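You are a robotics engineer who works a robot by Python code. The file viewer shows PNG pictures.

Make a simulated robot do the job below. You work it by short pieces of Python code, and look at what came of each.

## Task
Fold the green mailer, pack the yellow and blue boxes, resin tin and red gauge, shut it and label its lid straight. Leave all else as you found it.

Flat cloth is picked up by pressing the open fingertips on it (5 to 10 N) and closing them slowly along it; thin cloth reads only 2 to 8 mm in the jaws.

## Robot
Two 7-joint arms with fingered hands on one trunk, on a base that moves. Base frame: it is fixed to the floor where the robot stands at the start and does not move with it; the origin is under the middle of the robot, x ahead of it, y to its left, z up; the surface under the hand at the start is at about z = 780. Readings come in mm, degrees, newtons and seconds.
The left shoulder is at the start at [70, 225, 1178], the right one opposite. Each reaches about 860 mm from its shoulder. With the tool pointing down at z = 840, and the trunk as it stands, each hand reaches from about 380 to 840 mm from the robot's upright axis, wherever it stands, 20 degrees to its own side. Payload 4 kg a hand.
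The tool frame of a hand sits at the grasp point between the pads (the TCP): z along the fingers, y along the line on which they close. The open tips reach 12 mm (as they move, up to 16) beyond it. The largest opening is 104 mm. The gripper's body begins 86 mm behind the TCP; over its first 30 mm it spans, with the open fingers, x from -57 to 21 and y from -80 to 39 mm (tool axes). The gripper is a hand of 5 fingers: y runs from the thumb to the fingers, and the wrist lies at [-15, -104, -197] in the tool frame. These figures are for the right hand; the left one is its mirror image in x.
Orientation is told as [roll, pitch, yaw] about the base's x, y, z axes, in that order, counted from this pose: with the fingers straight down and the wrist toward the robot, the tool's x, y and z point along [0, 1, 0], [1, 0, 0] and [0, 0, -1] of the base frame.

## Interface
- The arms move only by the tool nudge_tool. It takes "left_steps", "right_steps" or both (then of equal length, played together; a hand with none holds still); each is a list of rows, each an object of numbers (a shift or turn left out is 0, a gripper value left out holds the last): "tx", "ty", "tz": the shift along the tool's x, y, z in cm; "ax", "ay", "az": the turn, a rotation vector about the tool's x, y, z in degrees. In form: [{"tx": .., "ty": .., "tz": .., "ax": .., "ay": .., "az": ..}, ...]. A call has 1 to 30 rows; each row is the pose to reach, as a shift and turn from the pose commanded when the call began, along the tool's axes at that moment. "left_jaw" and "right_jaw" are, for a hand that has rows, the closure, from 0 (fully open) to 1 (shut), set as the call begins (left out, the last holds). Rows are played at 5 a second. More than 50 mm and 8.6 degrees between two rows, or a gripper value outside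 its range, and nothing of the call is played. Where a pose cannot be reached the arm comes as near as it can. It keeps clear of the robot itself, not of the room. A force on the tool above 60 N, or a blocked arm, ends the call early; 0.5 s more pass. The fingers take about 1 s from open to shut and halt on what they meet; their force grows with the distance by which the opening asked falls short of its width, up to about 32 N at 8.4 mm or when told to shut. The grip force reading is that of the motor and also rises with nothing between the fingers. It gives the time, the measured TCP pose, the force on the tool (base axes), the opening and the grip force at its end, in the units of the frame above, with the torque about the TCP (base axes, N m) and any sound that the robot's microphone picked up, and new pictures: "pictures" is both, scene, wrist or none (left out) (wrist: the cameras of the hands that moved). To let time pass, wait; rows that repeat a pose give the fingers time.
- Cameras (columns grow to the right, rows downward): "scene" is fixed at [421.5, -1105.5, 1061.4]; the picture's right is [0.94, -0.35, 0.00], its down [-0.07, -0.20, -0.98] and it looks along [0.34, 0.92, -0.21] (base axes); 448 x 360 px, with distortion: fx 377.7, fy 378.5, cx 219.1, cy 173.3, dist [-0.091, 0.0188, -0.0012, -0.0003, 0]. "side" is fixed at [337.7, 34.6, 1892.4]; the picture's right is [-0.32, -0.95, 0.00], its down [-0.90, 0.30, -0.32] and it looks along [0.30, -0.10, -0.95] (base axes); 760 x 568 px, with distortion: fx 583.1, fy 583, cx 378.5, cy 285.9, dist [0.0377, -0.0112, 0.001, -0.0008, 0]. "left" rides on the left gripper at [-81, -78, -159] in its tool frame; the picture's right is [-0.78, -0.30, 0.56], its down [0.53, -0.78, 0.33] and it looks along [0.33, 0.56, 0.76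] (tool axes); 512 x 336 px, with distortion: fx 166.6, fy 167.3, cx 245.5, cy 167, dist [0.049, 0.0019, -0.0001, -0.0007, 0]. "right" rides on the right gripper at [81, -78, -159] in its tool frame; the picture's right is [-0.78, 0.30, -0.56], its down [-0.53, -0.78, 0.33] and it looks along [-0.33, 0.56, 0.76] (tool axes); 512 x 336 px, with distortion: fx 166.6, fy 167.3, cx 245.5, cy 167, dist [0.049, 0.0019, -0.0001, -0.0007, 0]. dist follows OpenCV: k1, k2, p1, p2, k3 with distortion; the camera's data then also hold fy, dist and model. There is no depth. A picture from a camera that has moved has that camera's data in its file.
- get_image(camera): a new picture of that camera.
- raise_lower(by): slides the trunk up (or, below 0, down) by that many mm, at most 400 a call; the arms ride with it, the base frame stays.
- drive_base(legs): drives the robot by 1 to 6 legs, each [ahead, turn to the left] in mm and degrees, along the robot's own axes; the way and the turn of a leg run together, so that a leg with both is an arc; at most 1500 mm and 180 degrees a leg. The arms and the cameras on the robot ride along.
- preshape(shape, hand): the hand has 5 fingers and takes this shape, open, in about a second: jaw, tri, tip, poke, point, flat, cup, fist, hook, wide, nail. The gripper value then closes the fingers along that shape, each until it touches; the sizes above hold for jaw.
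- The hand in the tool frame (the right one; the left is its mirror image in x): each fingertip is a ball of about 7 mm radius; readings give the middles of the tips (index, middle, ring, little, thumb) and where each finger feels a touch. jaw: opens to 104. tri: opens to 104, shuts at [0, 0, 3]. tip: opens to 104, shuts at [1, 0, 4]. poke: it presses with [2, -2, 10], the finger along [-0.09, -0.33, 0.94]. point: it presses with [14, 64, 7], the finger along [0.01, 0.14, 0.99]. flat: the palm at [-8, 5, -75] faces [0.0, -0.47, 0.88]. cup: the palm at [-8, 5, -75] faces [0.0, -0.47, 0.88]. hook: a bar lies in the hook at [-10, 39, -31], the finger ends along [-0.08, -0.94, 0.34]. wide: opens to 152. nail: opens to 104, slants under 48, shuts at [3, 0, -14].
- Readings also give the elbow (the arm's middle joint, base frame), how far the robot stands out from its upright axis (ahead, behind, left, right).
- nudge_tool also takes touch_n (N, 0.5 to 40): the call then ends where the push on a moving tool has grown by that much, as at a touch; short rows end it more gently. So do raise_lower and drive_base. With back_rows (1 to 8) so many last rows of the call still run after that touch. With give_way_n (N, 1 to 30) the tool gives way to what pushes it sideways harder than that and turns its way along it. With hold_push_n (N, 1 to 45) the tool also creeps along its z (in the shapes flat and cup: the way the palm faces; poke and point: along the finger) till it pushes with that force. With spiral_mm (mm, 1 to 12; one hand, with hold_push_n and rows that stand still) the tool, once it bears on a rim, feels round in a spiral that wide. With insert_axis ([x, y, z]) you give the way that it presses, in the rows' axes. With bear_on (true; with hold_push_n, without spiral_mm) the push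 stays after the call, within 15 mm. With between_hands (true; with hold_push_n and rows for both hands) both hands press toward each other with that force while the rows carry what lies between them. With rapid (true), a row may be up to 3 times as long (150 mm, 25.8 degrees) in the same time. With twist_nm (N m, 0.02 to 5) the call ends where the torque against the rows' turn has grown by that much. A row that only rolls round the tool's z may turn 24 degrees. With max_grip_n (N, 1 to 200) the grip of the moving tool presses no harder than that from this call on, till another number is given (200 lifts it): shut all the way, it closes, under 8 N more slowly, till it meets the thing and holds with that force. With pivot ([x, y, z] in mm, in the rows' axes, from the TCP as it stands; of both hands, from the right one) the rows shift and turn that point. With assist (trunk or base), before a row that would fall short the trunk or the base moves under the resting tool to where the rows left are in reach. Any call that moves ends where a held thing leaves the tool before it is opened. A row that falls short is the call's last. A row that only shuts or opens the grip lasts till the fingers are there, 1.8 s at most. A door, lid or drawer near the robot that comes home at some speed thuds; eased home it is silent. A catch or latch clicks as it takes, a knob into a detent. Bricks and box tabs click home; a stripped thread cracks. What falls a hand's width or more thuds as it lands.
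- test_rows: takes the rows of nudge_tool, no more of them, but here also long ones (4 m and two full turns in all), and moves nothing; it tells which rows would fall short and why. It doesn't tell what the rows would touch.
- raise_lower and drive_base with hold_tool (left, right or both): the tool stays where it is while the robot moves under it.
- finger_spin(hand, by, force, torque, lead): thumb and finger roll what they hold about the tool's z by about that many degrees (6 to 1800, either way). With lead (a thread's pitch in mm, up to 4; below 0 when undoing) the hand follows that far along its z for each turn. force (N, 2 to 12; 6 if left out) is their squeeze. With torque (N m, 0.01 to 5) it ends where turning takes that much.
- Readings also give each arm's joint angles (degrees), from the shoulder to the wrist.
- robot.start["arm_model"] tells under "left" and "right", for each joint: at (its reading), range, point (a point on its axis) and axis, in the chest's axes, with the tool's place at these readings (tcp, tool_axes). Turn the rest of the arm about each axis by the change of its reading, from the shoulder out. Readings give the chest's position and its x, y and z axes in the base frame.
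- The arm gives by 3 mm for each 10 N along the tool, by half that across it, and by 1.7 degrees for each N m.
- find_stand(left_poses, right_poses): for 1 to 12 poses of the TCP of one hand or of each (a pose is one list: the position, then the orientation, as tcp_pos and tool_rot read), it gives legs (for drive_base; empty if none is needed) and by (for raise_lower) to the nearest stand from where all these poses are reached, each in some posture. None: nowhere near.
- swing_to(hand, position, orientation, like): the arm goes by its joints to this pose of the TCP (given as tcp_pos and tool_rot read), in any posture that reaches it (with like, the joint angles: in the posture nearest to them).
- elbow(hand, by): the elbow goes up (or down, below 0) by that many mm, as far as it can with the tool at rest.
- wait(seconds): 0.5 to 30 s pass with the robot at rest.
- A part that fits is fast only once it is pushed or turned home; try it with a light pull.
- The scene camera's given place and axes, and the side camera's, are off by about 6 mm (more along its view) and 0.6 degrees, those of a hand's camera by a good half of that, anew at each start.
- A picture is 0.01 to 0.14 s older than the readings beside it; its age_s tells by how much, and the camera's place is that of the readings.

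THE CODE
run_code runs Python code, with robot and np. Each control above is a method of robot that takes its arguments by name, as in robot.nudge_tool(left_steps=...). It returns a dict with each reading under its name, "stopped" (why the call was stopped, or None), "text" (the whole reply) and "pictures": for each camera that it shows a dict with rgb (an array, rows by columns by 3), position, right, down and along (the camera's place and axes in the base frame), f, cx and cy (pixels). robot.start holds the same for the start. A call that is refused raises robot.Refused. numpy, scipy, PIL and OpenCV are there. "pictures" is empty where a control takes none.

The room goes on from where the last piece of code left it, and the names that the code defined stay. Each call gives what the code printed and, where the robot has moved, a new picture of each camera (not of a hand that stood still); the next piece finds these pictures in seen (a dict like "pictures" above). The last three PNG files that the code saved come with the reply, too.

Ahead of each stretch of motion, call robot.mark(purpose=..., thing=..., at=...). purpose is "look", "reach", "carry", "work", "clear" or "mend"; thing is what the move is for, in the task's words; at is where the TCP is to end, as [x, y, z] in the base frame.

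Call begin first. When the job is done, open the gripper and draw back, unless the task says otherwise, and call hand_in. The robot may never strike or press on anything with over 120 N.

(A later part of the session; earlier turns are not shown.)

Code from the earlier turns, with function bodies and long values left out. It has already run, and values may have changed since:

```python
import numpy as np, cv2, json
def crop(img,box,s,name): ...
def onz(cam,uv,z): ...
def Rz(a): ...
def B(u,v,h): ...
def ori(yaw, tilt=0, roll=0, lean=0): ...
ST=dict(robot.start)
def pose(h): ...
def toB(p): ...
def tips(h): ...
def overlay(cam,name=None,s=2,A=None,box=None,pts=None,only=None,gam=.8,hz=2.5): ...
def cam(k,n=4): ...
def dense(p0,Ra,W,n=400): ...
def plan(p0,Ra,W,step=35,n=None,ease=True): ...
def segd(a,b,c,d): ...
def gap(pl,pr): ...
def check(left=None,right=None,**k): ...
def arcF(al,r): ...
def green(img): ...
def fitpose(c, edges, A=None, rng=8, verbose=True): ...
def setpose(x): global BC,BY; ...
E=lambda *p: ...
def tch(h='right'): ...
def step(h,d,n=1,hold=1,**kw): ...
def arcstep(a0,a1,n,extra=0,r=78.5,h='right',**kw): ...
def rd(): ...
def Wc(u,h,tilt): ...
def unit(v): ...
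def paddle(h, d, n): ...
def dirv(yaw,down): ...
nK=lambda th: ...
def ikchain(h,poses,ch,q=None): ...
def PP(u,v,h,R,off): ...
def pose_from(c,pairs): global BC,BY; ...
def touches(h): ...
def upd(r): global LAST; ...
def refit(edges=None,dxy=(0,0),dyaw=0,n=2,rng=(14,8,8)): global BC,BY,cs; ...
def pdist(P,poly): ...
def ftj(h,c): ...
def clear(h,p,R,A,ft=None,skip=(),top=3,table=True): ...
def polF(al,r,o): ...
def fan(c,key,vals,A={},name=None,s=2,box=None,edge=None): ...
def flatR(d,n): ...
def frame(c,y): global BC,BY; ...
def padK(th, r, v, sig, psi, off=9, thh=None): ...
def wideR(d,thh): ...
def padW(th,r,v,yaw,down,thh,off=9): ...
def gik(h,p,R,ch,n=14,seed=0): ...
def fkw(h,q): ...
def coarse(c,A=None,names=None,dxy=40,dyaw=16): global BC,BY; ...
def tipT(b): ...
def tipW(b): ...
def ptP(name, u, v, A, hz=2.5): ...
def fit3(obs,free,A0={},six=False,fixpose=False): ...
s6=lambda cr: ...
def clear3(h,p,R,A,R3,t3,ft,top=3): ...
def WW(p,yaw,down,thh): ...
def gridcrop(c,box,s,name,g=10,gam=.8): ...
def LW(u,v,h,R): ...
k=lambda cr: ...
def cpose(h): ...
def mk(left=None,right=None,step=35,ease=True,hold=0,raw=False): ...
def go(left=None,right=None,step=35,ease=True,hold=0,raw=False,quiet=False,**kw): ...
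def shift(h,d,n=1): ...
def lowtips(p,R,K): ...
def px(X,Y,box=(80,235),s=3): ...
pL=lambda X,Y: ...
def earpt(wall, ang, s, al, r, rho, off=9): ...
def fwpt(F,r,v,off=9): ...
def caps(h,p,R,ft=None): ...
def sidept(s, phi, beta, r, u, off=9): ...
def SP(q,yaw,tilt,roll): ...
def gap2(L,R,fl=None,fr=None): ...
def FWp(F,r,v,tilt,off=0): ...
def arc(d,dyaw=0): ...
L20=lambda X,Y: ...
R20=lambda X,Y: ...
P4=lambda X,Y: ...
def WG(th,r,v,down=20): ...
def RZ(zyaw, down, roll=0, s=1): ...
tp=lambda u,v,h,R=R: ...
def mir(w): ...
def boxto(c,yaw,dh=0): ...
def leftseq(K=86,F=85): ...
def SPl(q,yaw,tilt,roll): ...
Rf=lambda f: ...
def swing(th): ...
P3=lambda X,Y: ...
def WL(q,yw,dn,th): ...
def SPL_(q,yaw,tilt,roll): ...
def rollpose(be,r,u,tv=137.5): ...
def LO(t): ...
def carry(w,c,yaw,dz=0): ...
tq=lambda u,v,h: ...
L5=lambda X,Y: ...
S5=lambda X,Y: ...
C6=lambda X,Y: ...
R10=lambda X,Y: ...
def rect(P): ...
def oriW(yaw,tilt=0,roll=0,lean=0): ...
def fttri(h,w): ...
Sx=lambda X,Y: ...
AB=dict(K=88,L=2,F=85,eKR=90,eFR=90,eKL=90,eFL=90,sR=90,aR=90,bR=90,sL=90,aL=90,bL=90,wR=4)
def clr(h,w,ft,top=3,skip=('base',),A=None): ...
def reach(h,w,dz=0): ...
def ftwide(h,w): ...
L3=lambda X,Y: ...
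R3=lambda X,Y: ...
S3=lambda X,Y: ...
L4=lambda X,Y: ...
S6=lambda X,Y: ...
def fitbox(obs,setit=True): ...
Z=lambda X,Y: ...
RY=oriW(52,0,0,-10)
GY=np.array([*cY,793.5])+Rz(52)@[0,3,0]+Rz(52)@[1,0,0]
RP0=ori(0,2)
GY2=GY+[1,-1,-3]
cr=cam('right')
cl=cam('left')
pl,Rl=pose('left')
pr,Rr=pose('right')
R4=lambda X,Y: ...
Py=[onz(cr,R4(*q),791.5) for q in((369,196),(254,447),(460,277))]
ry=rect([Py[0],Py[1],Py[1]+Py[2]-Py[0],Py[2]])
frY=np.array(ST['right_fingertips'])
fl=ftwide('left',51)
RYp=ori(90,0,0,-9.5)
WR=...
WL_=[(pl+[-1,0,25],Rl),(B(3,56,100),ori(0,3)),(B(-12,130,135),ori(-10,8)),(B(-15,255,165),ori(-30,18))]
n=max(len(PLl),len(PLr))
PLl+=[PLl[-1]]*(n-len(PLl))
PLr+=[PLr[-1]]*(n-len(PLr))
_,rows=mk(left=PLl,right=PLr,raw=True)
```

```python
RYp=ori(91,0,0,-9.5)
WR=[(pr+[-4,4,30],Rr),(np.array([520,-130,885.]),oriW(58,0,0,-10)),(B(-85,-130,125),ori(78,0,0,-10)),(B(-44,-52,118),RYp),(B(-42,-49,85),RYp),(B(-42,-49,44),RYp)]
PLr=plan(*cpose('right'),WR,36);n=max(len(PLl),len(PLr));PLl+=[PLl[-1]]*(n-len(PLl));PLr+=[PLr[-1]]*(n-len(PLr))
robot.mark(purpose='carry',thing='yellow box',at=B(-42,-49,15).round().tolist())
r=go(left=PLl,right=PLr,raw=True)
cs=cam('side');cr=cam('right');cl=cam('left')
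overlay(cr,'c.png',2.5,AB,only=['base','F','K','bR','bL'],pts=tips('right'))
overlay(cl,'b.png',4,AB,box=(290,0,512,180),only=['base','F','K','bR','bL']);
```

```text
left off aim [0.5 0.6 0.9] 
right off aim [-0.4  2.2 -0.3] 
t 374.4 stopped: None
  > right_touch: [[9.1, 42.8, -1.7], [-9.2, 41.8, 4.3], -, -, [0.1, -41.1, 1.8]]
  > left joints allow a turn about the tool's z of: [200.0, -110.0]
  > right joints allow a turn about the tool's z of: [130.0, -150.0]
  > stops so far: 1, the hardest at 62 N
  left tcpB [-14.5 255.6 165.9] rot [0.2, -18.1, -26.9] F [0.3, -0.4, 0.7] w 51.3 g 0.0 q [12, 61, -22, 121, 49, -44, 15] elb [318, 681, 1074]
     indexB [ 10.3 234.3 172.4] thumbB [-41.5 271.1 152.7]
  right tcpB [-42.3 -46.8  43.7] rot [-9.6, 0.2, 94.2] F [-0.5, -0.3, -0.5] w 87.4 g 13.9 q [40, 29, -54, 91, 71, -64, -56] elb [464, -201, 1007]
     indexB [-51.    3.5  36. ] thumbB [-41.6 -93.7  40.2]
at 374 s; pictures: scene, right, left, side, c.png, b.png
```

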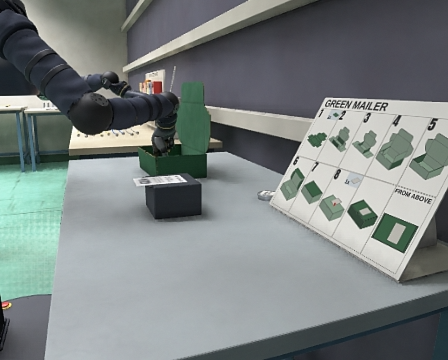

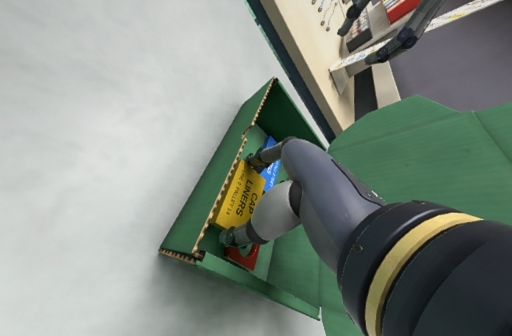

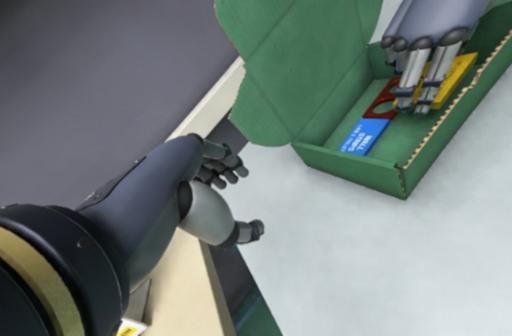

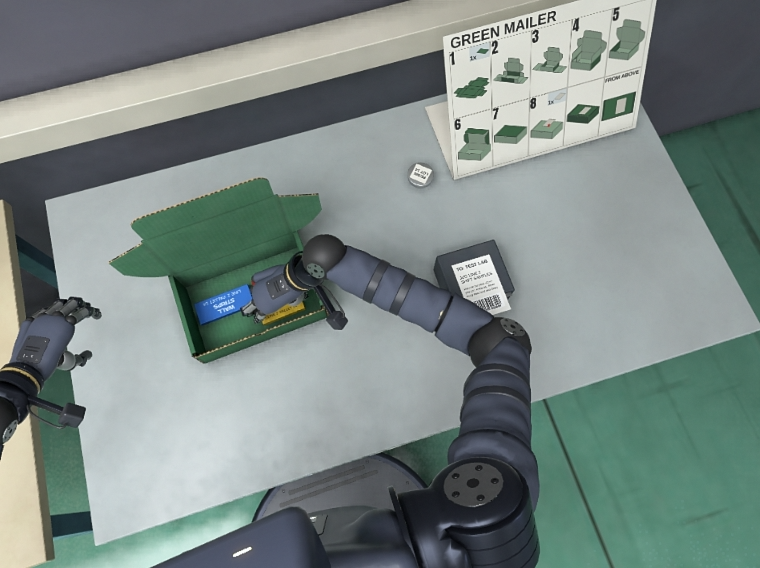

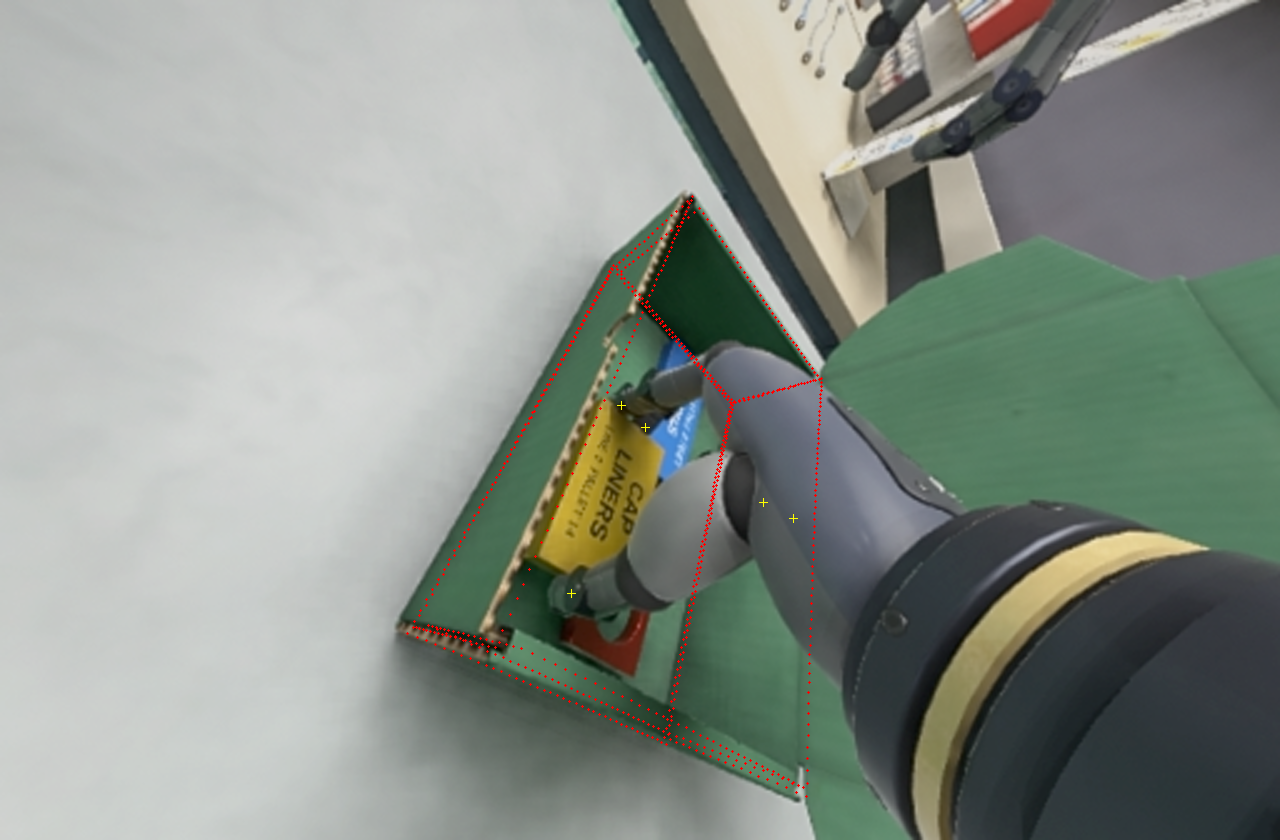

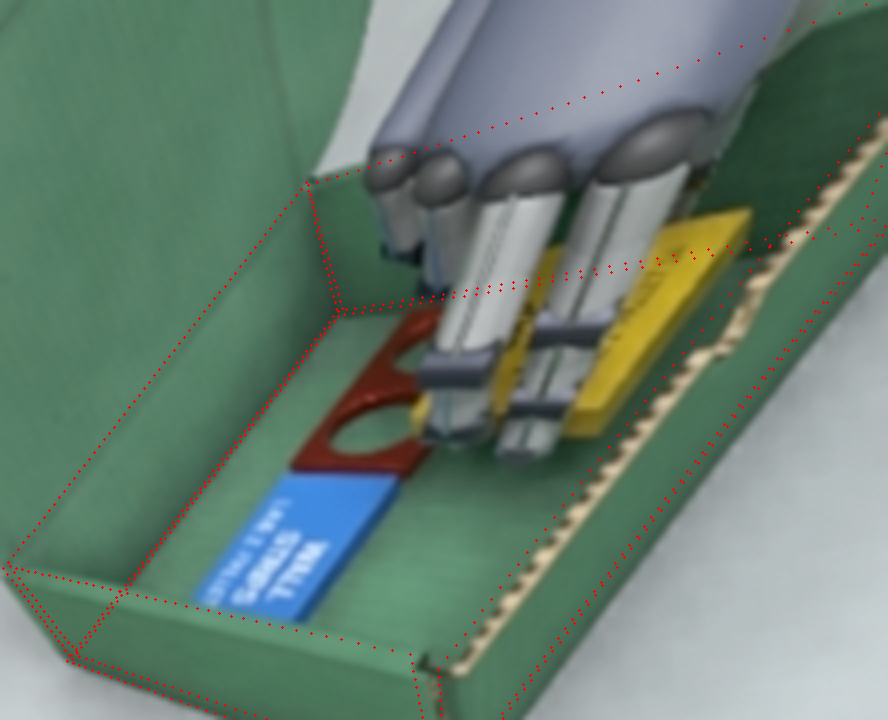

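```python
r=go(right=[(B(-42,-49,h),RYp) for h in (36,26,19.5,17)],raw=True)
print(touches('right'))
robot.mark(purpose='clear',thing='yellow box',at=B(-42,-49,110).round().tolist())
r=go(right=[(B(-42,-48.5,17),RYp),(B(-42,-48,18),RYp),(B(-42,-48,19),RYp)],raw=True,right_jaw=0.02)
print(touches('right'))
cr=cam('right');cl=cam('left')
overlay(cr,'c.png',4,AB,box=(150,110,350,310),only=[],pts=tips('right'))
overlay(cl,'b.png',4,AB,box=(290,0,512,180),only=[]);
```

```text
right off aim [-0.5 -0.6 -0.2] 
t 375.4 stopped: None
  > right_touch: [[9.2, 42.8, -1.1], [-8.5, 42.7, 3.7], -, -, [-0.5, -42.3, 2.1]]
  > right joints allow a turn about the tool's z of: [120.0, -150.0]
  > stops so far: 1, the hardest at 62 N
  right tcpB [-42.6 -49.6  16.8] rot [-9.6, 0.2, 94.1] F [1.1, -0.7, -1.0] w 87.4 g 14.1 q [38, 28, -55, 88, 71, -62, -59] elb [459, -196, 1001]
     indexB [-49.6   0.4   9.3] thumbB [-41.9 -96.5  13.3]
[(0, [-52.6, -6.9, 16.2]), (1, [-34.3, -6.7, 14.4]), (4, [-41.0, -91.8, 15.0])]
right off aim [-0.1 -1.8 -0.7] 
t 376.5 stopped: None
  > right joints allow a turn about the tool's z of: [120.0, -150.0]
  > stops so far: 1, the hardest at 62 N
  right tcpB [-42.2 -49.8  18.3] rot [-9.1, 0.0, 94.3] F [-0.6, -0.2, 0.5] w 97.9 g 0.1 q [38, 28, -55, 88, 72, -62, -59] elb [459, -195, 1003]
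     indexB [-52.4   6.7  12.9] thumbB [ -41.  -106.9   16.6]
[]
at 376 s; pictures: scene, right, side, c.png, b.png
```

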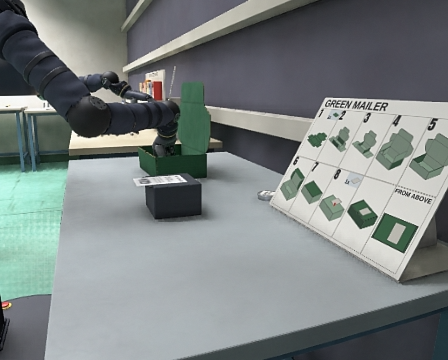

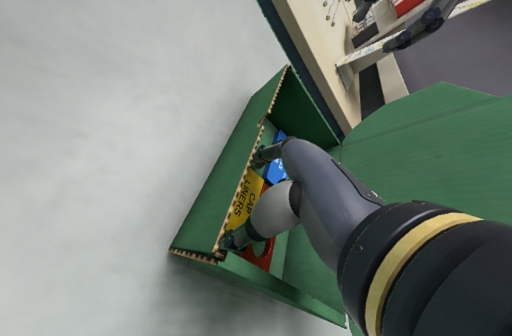

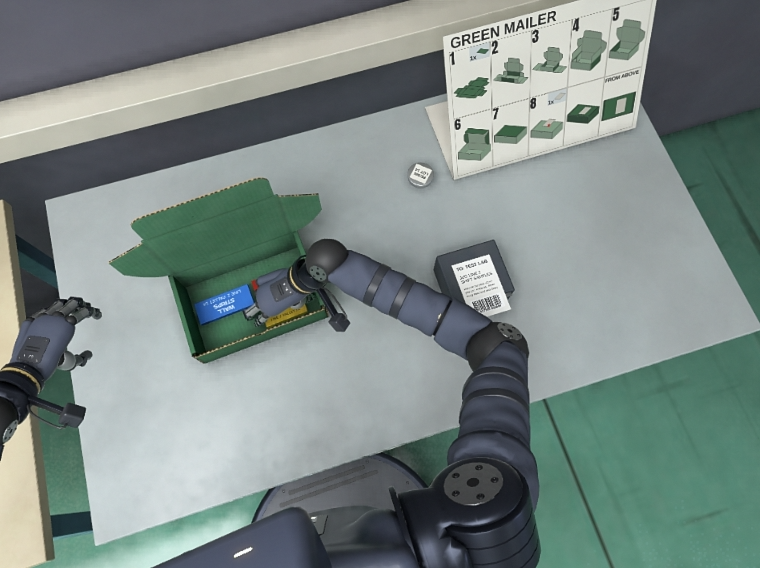

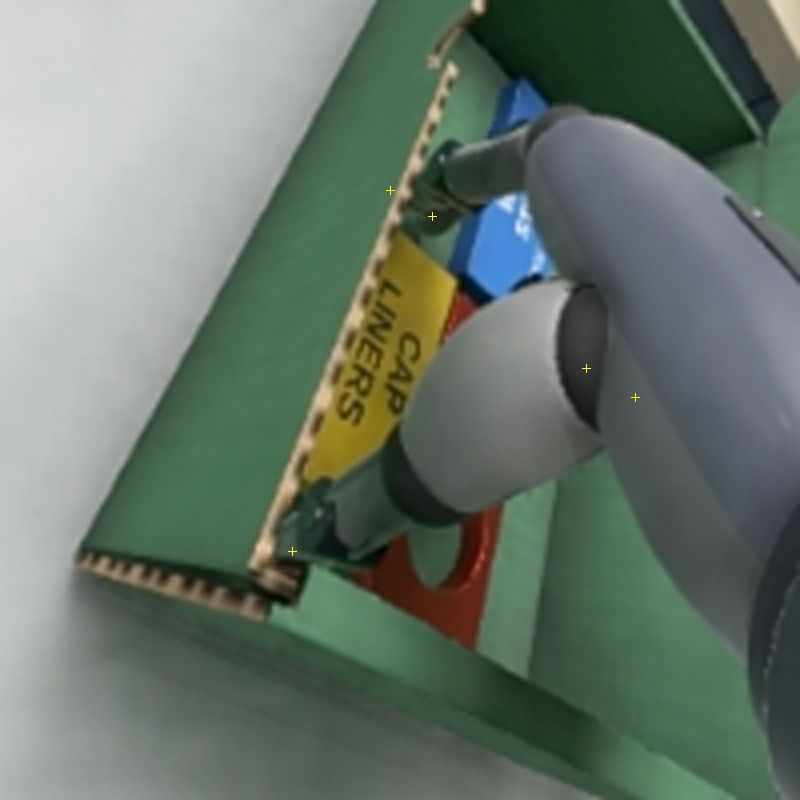

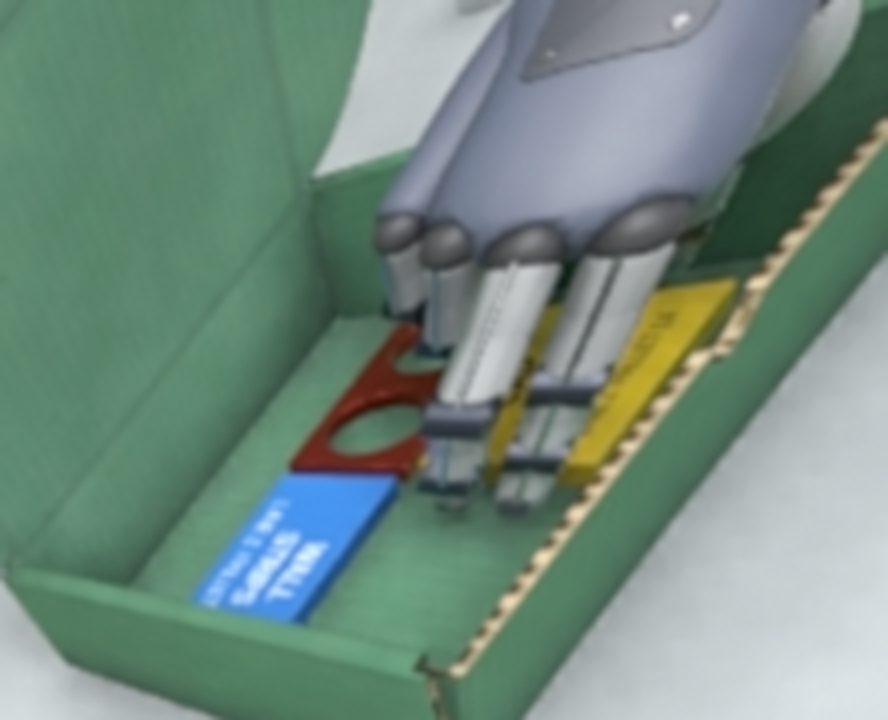

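```python
pr,Rr=pose('right');GT=np.array([896.3,-240,792.5]);RT=oriW(6,0,0,-8)
WR=[(pr+[0,2,35],Rr),(B(-42,-50,108),ori(88,0,0,-9)),(B(-38,-150,130),ori(58,0,0,-8)),(np.array([775,-150,905.]),oriW(25,0,0,-8)),(np.array([868,-222,875.]),oriW(9,0,0,-8)),(GT+[-3,4,48],RT)]
PL=check(right=WR,step=38);fr=fttri('right',98)
for b in PL['right']: print(b[0].round(),clr('right',b,fr,2))
_,rows=mk(right=WR+[(GT,RT)],step=38);print(robot.test_rows(**rows)['text'].split('\n')[0])
```

```text
rows 17 hand gap (204.3, 'f0b', 'f1a')
every row is in reach
right fingertips at the last pose, as now bent (base frame): [[948.0, -222.0, 836.0], [952.0, -240.0, 838.0], [888.0, -253.0, 905.0], [887.0, -264.0, 911.0], [836.0, -242.0, 839.0]]
[699. 118. 817.] [(4.1, 'thumb', 'bR'), (7.6, 'thumb', 'eFR')]
[699. 118. 854.] [(4.3, 'thumb', 'bR'), (5.9, 'thumb', 'aR')]
[699. 116. 889.] [(20.3, 'thumb', 'aR'), (20.3, 'thumb', 'bR')]
[700. 103. 898.] [(26.9, 'thumb', 'aR'), (26.9, 'thumb', 'bR')]
[702.  77. 905.] [(36.9, 'thumb', 'aR'), (36.9, 'thumb', 'sR')]
[705.  46. 909.] [(56.4, 'thumb', 'aR'), (56.4, 'thumb', 'sR')]
[709.  15. 910.] [(40.0, 'f1b', 'aR'), (40.0, 'f1b', 'bR')]
[716. -17. 910.] [(37.4, 'f0b', 'aR'), (37.4, 'f0b', 'sR')]
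[727. -53. 909.] [(37.1, 'f1a', 'wR'), (39.1, 'f1b', 'wR')]
[741. -87. 908.] [(35.7, 'f1a', 'wR'), (37.7, 'f1b', 'wR')]
[ 757. -121.  907.] [(55.3, 'thumb', 'dispenser'), (56.2, 'f0a', 'wR')]
[ 776. -151.  905.] [(47.4, 'thumb', 'dispenser'), (72.9, 'thumb', 'label')]
[ 801. -177.  900.] [(56.8, 'thumb', 'dispenser'), (83.4, 'thumb', 'label')]
[ 831. -198.  892.] [(76.3, 'thumb', 'dispenser'), (86.4, 'f3a', 'card2')]
[ 860. -217.  880.] [(53.5, 'f3a', 'card2'), (55.5, 'f3b', 'card2')]
[ 884. -231.  856.] [(33.0, 'f3a', 'card2'), (35.0, 'f3b', 'card2')]
[ 893. -236.  840.] [(27.8, 'f3a', 'card2'), (28.0, 'palm1', 'card3')]
every row is in reach
at 376 s; pictures: scene, side
```

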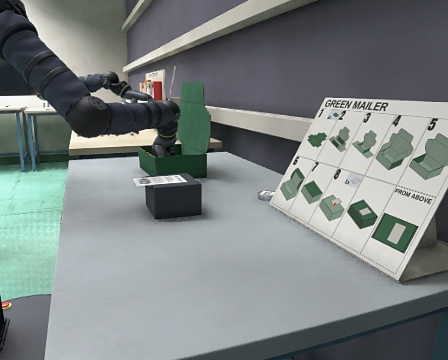

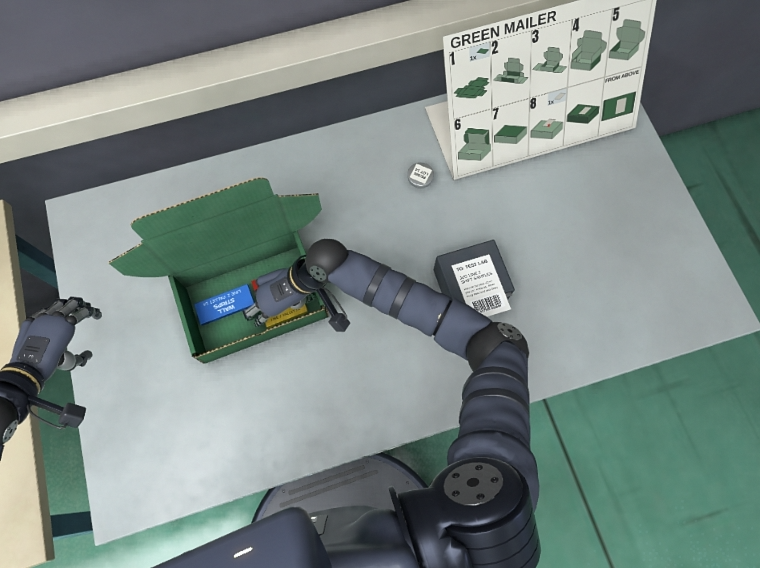

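```python
robot.mark(purpose='reach',thing='resin tin',at=GT.round().tolist())
r=go(right=WR,step=38)
cs=cam('side');cr=cam('right');cl=cam('left')
overlay(cr,'c.png',5,AB,box=(170,130,330,280),only=[],pts=tips('right'))
overlay(cs,'a.png',6,AB,box=(160,225,345,375),only=[],gam=.7);
```

```text
right off aim [-0.6 -1.8 -0.7] 
t 380.4 stopped: None
  > right joints allow a turn about the tool's z of: [90.0, -40.0]
  > stops so far: 1, the hardest at 62 N
  right tcpB [ 132.3 -413.7   59.8] rot [-7.7, -0.4, 5.8] F [0.6, 0.0, -0.6] w 100.3 g 0.1 q [47, 36, -35, 55, 43, -52, -3] elb [474, -237, 1052]
     indexB [ 188.4 -402.2   56.2] thumbB [  73.6 -417.7   57.3]
at 380 s; pictures: scene, right, side, c.png, a.png
```

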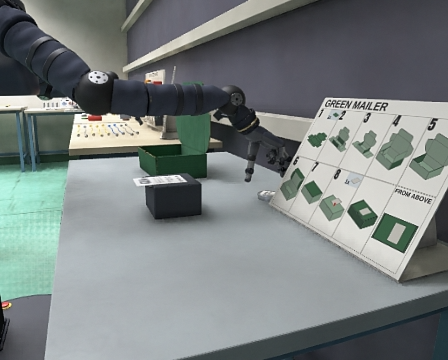

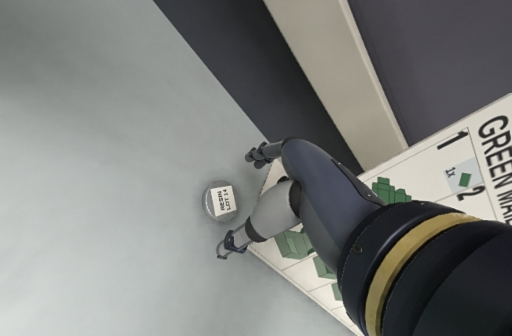

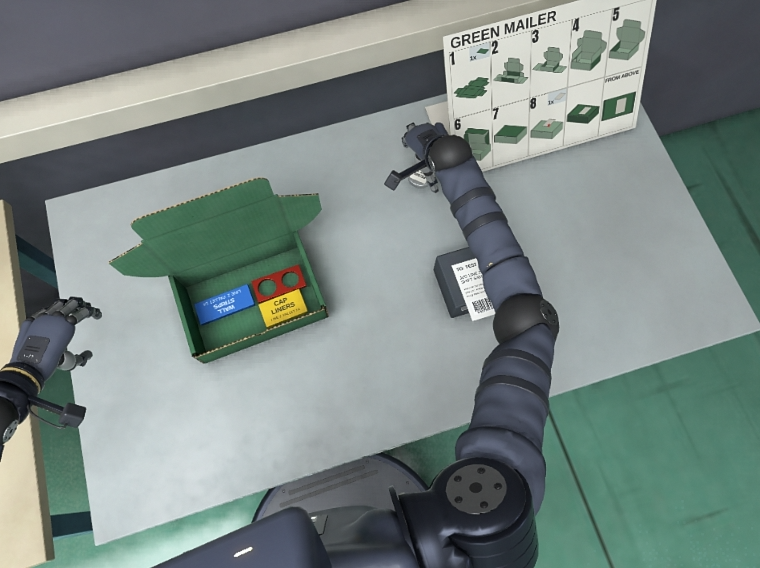

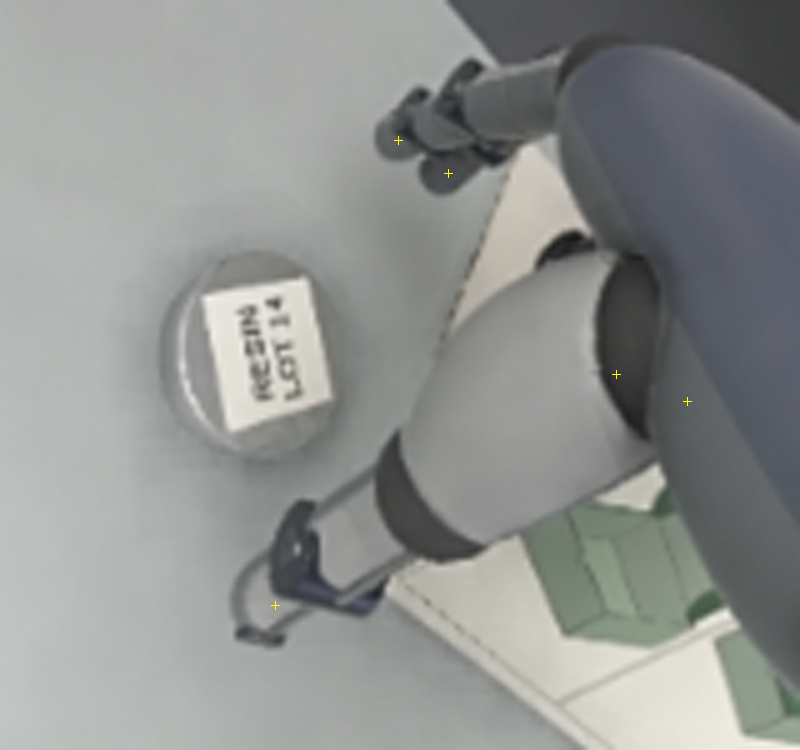

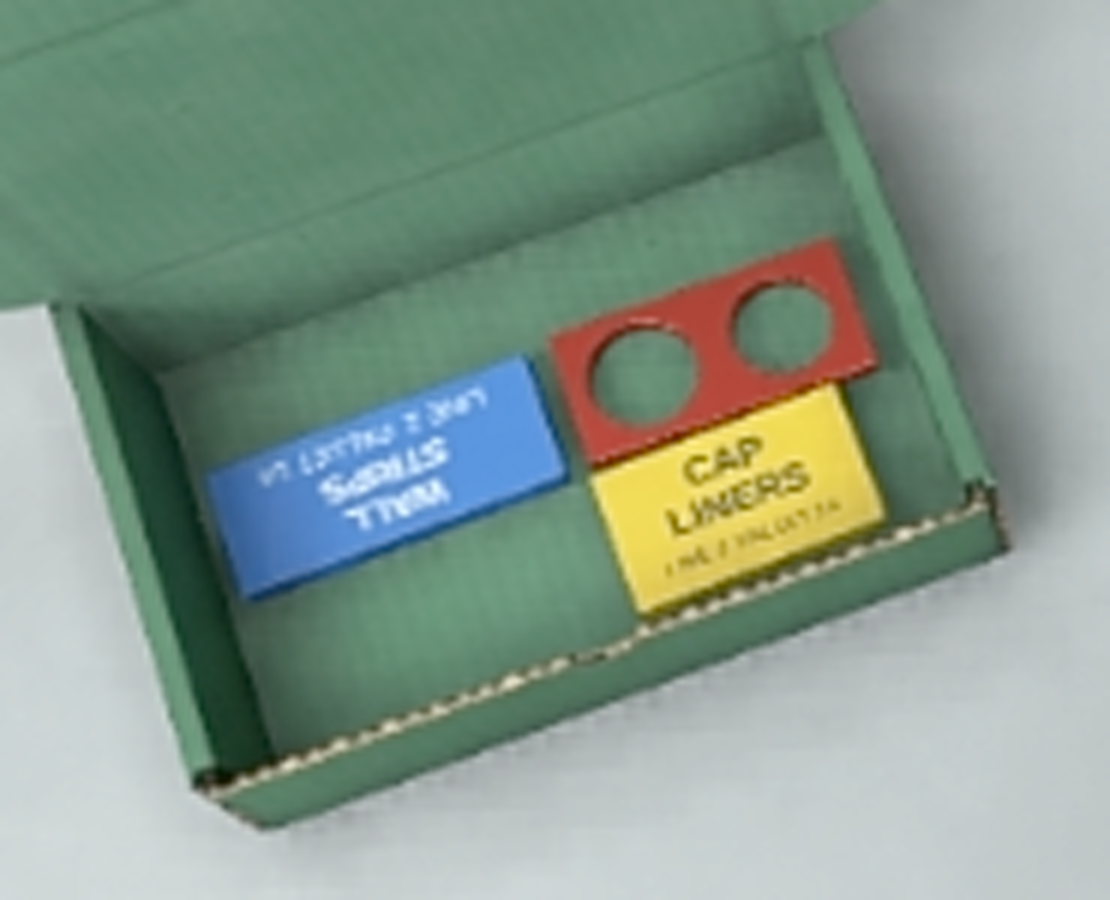

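```python
R5=lambda X,Y:px(X,Y,(170,130),5)
for z in(794,797):print(z,rect([onz(cr,R5(*q),z) for q in((203,297),(306,278),(332,399),(229,431))]))
print([onz(cr,R5(*q),794).round(1) for q in((255,250),(260,460),(182,350),(342,350))])
print('blue',[toB(onz(cs,S6(*q),796.3)).round(1) for q in((207,472),(527,352),(565,470),(248,592))])
print('yellow',[toB(onz(cs,S6(*q),794.3)).round(1) for q in((591,474),(833,381),(886,518),(644,612))])
print('gauge',[toB(onz(cs,S6(*q),791.3)).round(1) for q in((549,334),(832,235),(878,366),(593,464))])
```

```text
794 (array([ 896.8, -239.3,  794. ]), np.float64(35.3), np.float64(35.5), np.float64(-44.2), np.float64(-134.1))
797 (array([ 895.4, -237.8,  797. ]), np.float64(34.7), np.float64(34.9), np.float64(-44.2), np.float64(-134.1))
[array([ 917.7, -220.3,  794. ]), array([ 870.7, -251.7,  794. ]), array([ 881.4, -217. ,  794. ]), array([ 911.3, -260.5,  794. ])]
blue [array([ 35.6, 108.7,  16.3]), array([36.7, -0.6, 16.3]), array([-6.9,  0.1, 16.3]), array([ -8.4, 107.6,  16.3])]
yellow [array([-10.7,  -7.1,  14.3]), array([ -9.6, -91.3,  14.3]), array([-60.6, -92. ,  14.3]), array([-61.5,  -8.8,  14.3])]
gauge [array([42. , -8.9, 11.3]), array([  40.6, -107.9,   11.3]), array([  -9.1, -106.9,   11.3]), array([-6.6, -8.5, 11.3])]
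at 380 s; pictures: none, as the robot has not moved
```

```python
GT=np.array([897.3,-239.2,792.3])
r=go(right=[(GT+[-2,3,39],RT),(GT+[-1,2,25],RT),(GT+[0,1,11],RT),(GT+[0,0,3],RT),(GT,RT)],raw=True,right_jaw=0.28)
print(tips('right').round(1))
if np.linalg.norm(ST['right_force'])<7:
    e=GT-pose('right')[0];print(e)
    r=go(right=[(GT+[0,0,-.5],RT)]*4,raw=True,right_jaw=1)
print(touches('right'),ST['right_fingertips'])
cr=cam('right');overlay(cr,'c.png',5,AB,box=(170,130,330,280),only=[],pts=tips('right'));
```

```text
right off aim [ 0.1  2.1 11.7] CMD kept
t 381.8 stopped: None
  > right_touch: [-, -, -, -, [1.7, -52.2, 10.8]]
  > right joints allow a turn about the tool's z of: [70.0, -20.0]
  > stops so far: 1, the hardest at 62 N
  right tcpB [ 137.  -413.3   24. ] rot [-8.3, 1.0, 6.1] F [0.1, 1.1, 14.5] w 70.5 g 0.1 q [49, 31, -36, 44, 43, -47, -9] elb [493, -214, 1051]
     indexB [ 177.6 -403.    18.6] thumbB [  89.7 -416.4   22.2]
[[ 937.3 -224.7  798.6]
 [ 938.1 -242.3  800.8]
 [ 893.7 -254.4  863.8]
 [ 892.7 -264.4  872.2]
 [ 850.3 -242.7  802.2]]
[(4, [84.7, -415.9, 14.0])] [[8.7, 41.1, 3.5], [-9.0, 40.0, 3.8], [-25.2, -6.6, -56.6], [-36.2, -8.8, -63.5], [-0.2, -47.4, 2.7]]
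at 382 s; pictures: scene, right, side, c.png
```

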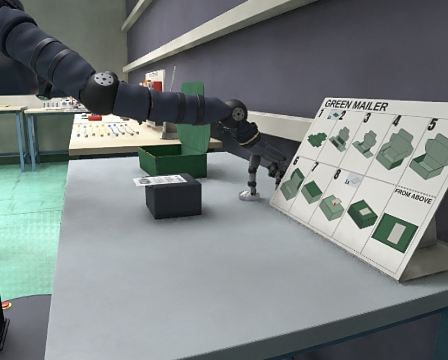

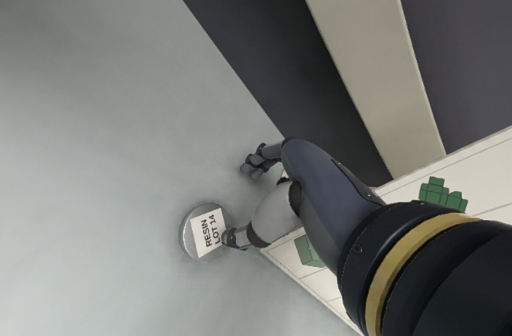

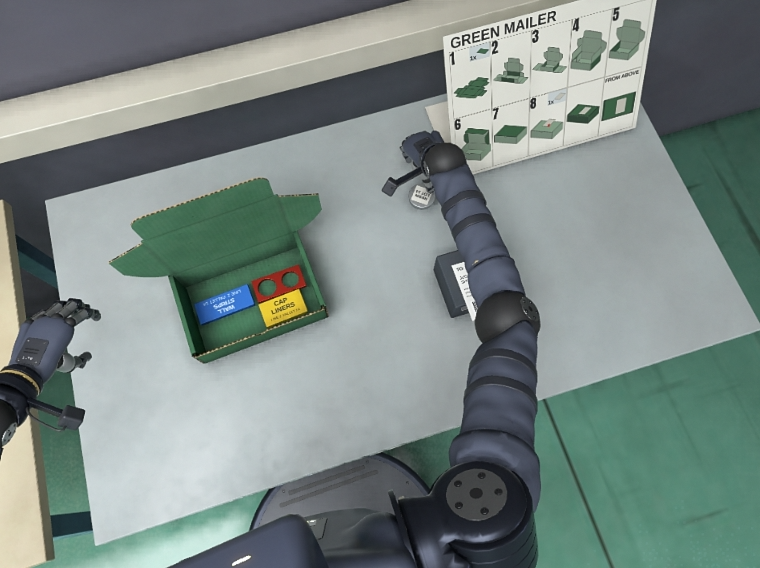

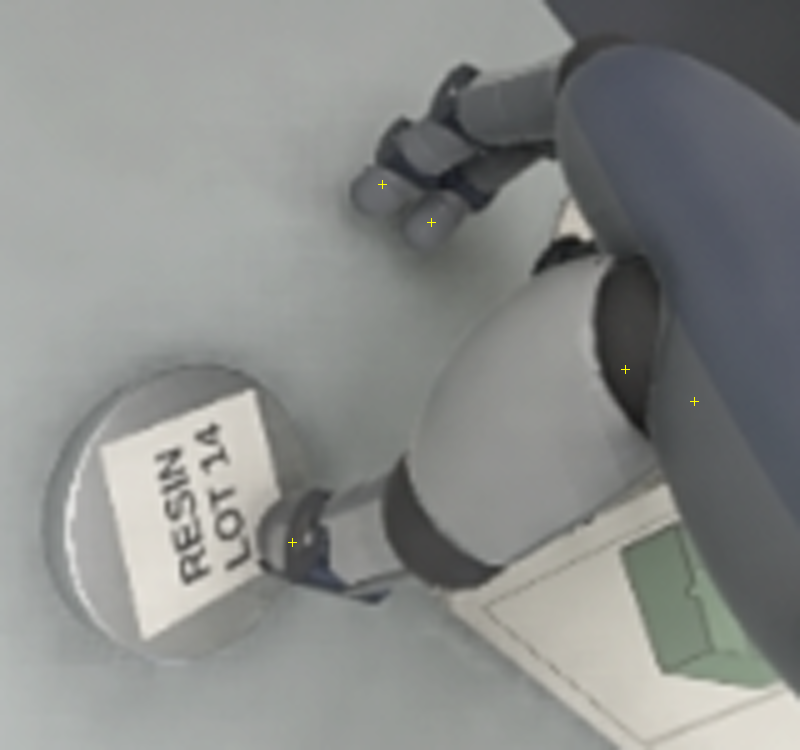

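```python
P=[onz(cr,R5(*q),794) for q in((254,390),(102,447),(143,639))];rt=rect([P[0],P[1],P[2],P[0]+P[2]-P[1]]);print(rt)
cs=cam('side');crop(cs['rgb'],(380,150,470,230),8,'a.png')
print(onz(cs,np.array([421.8,195.]),794).round(1))
```

```text
(array([ 848.8, -224.7,  794. ]), np.float64(35.3), np.float64(35.3), np.float64(140.0), np.float64(-130.4))
[ 848.9 -225.8  794. ]
at 382 s; pictures: a.png
```

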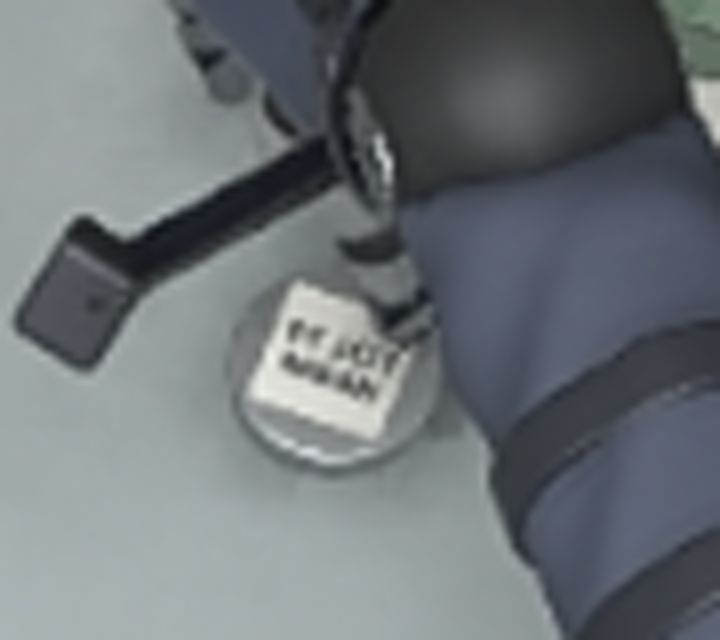

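```python
GT0=GT.copy();GT=np.array([850.3,-225.0,792.3])
robot.mark(purpose='mend',thing='resin tin',at=GT.round().tolist())
r=go(right=[(GT0+[0,0,13],RT),(GT0+[-3,1,25],RT),((GT0+GT)/2+[0,0,28],RT),(GT+[4,-1,27],RT),(GT+[0,0,24],RT)],raw=True)
cr=cam('right');overlay(cr,'c.png',5,AB,box=(170,130,330,280),only=[],pts=np.vstack([tips('right'),[848.8,-225.2,794]]));
```

```text
right off aim [0.3 1.4 1. ] 
t 383.3 stopped: None
  > right joints allow a turn about the tool's z of: [110.0, -60.0]
  > stops so far: 1, the hardest at 62 N
  right tcpB [  91.  -397.3   37.3] rot [-8.3, 0.2, 6.2] F [-0.7, 0.0, -1.3] w 75.4 g 0.2 q [39, 41, -36, 68, 40, -52, 5] elb [440, -260, 1037]
     indexB [ 134.4 -386.7   31.9] thumbB [  46.  -400.7   33.7]
at 383 s; pictures: scene, right, side, c.png
```

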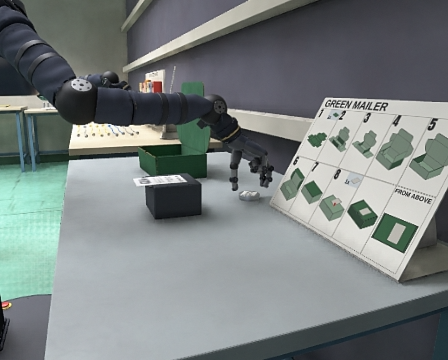

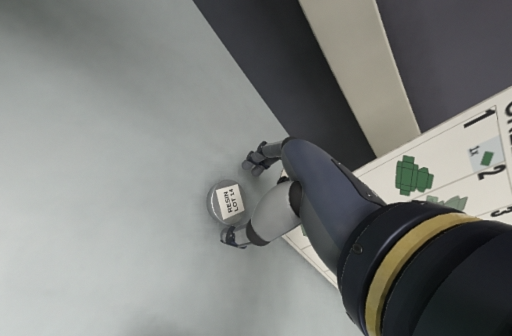

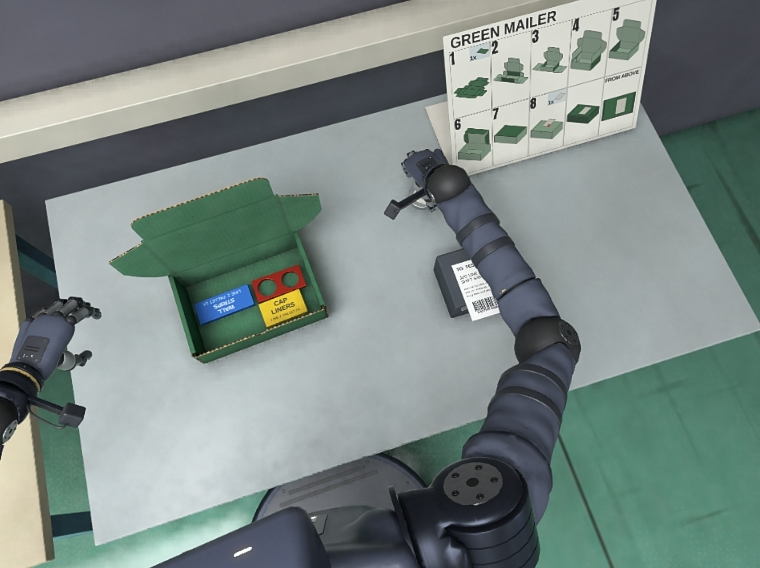

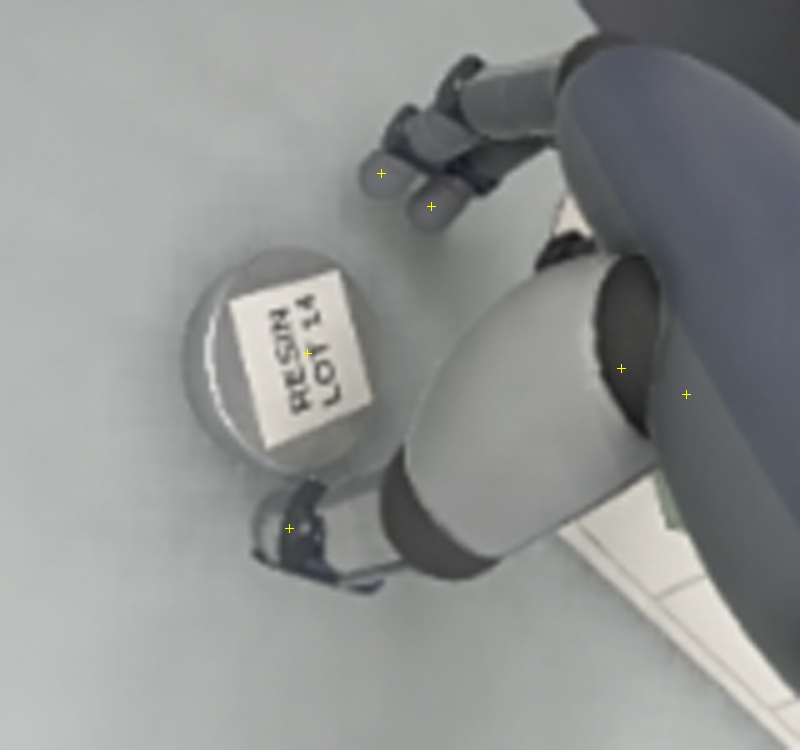

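```python
rt=rect([onz(cr,R5(*q),794) for q in((229,301),(338,268),(372,401),(268,449))]);print(rt)
GT=np.array([rt[0][0]+1.2,rt[0][1]-.3,792.0])
robot.mark(purpose='reach',thing='resin tin',at=GT.round().tolist())
r=go(right=[(GT+[0,0,16],RT),(GT+[0,0,6],RT),(GT,RT)],raw=True)
print(tips('right').round(1))
if np.linalg.norm(ST['right_force'])<7:
    r=go(right=[(GT+[0,0,-.5],RT)]*4,raw=True,right_jaw=1)
print(touches('right'),ST['right_fingertips'])
cr=cam('right');overlay(cr,'c.png',5,AB,box=(170,130,330,280),only=[],pts=tips('right'));
```

```text
(array([ 848.4, -224.8,  794. ]), np.float64(35.4), np.float64(36.1), np.float64(-38.7), np.float64(-129.8))
right off aim [0.6 1.  0.1] 
t 384.2 stopped: None
  > right_touch: [[13.6, 48.0, 11.2], -, -, -, -]
  > right joints allow a turn about the tool's z of: [100.0, -50.0]
  > stops so far: 1, the hardest at 62 N
  right tcpB [  90.6 -397.8   12.1] rot [-7.8, 0.1, 5.7] F [-0.3, 0.2, 1.4] w 75.4 g 0.1 q [38, 39, -36, 65, 40, -49, 4] elb [438, -252, 1028]
     indexB [ 134.1 -387.5    6.9] thumbB [  45.6 -400.7    8.4]
[[ 893.1 -211.5  786.9]
 [ 895.4 -228.9  788.8]
 [ 845.4 -242.3  851.3]
 [ 845.3 -251.9  859. ]
 [ 805.4 -229.5  788.4]]
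right off aim [ 0.2 -2.3  2.2] 
t 385.5 stopped: None
  > right_touch: [[11.7, 33.8, 11.8], [-6.6, 24.5, 4.4], -, -, [1.6, -30.6, 3.9]]
  > right joints allow a turn about the tool's z of: [100.0, -50.0]
  > stops so far: 1, the hardest at 62 N
  right tcpB [  90.  -401.    13.7] rot [-8.2, -0.3, 6.1] F [1.4, 0.2, 2.9] w 52.0 g 0.0 q [37, 39, -36, 65, 40, -48, 4] elb [436, -255, 1031]
     indexB [ 122.5 -392.8    8.6] thumbB [  53.8 -403.1   10.5]
[(0, [123.3, -389.4, 0.5]), (1, [114.9, -406.9, 10.4]), (4, [59.4, -401.6, 9.5])] [[7.2, 32.8, 4.3], [-9.2, 30.0, 4.4], [-25.5, -6.7, -56.2], [-36.0, -7.8, -62.6], [0.3, -36.3, 3.0]]
at 385 s; pictures: scene, right, side, c.png
```

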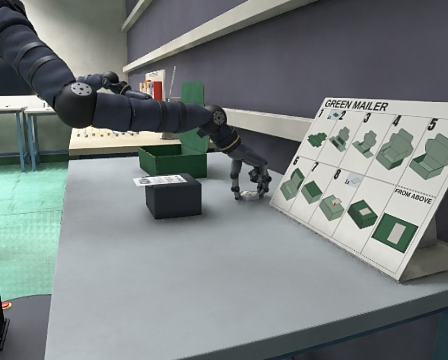

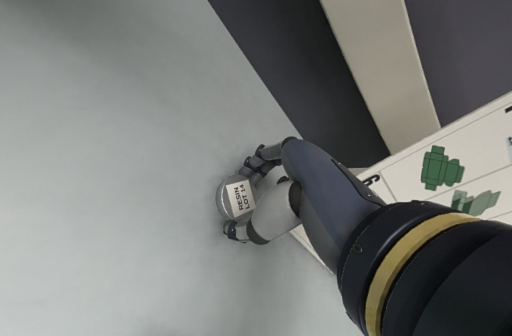

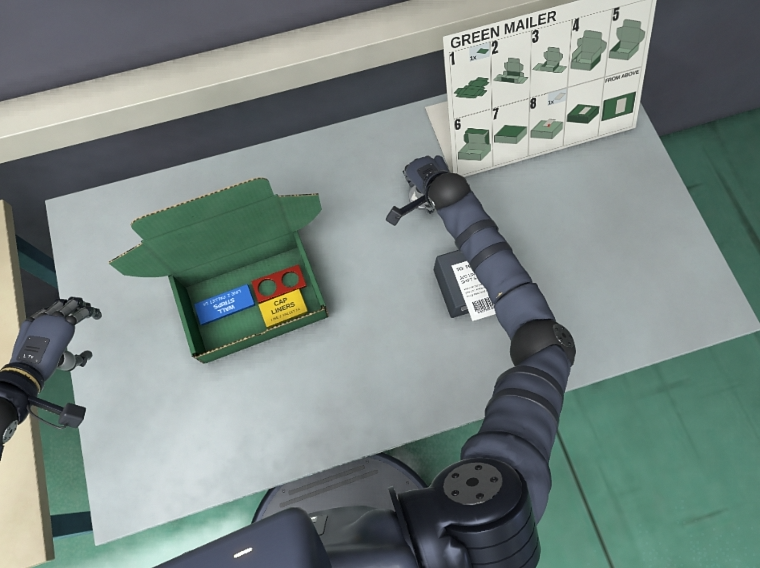

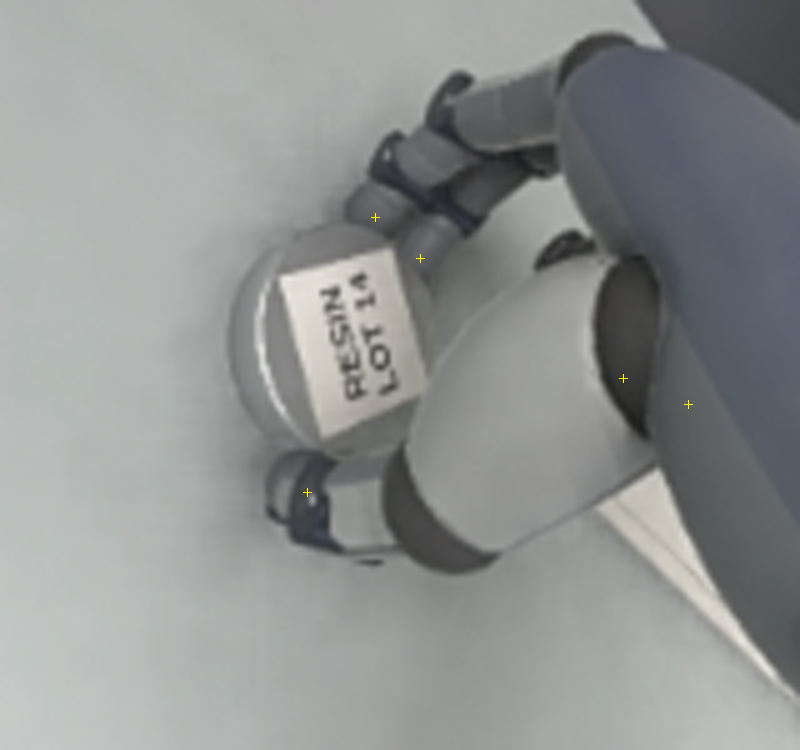

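```python
r=go(right=[(GT+[0,1.5,-.5],RT)]*3,raw=True,right_jaw=1)
print(touches('right'),ST['right_fingertips'])
cr=cam('right');overlay(cr,'c.png',5,AB,box=(170,130,330,280),only=[],pts=tips('right'));
```

```text
right off aim [-0.2 -0.1  2.3] CMD kept
t 386.6 stopped: None
  > right_touch: [[8.7, 27.8, 8.8], [-6.9, 23.9, 3.6], -, -, [-0.5, -30.7, 5.0]]
  > right joints allow a turn about the tool's z of: [100.0, -50.0]
  > stops so far: 1, the hardest at 62 N
  right tcpB [  89.8 -397.3   13.8] rot [-8.0, -0.4, 5.9] F [1.5, -2.1, 5.4] w 46.7 g 13.8 q [37, 39, -36, 65, 39, -48, 4] elb [439, -253, 1030]
     indexB [ 119.5 -387.7    8.6] thumbB [  55.2 -399.3   10.7]
[(0, [117.3, -388.6, 4.1]), (1, [114.1, -403.5, 11.4]), (4, [59.3, -400.0, 8.7])] [[8.8, 30.1, 4.2], [-9.0, 27.9, 3.8], [-24.5, -6.6, -61.7], [-35.7, -6.7, -67.8], [0.1, -34.7, 2.9]]
at 387 s; pictures: scene, right, side, c.png
```

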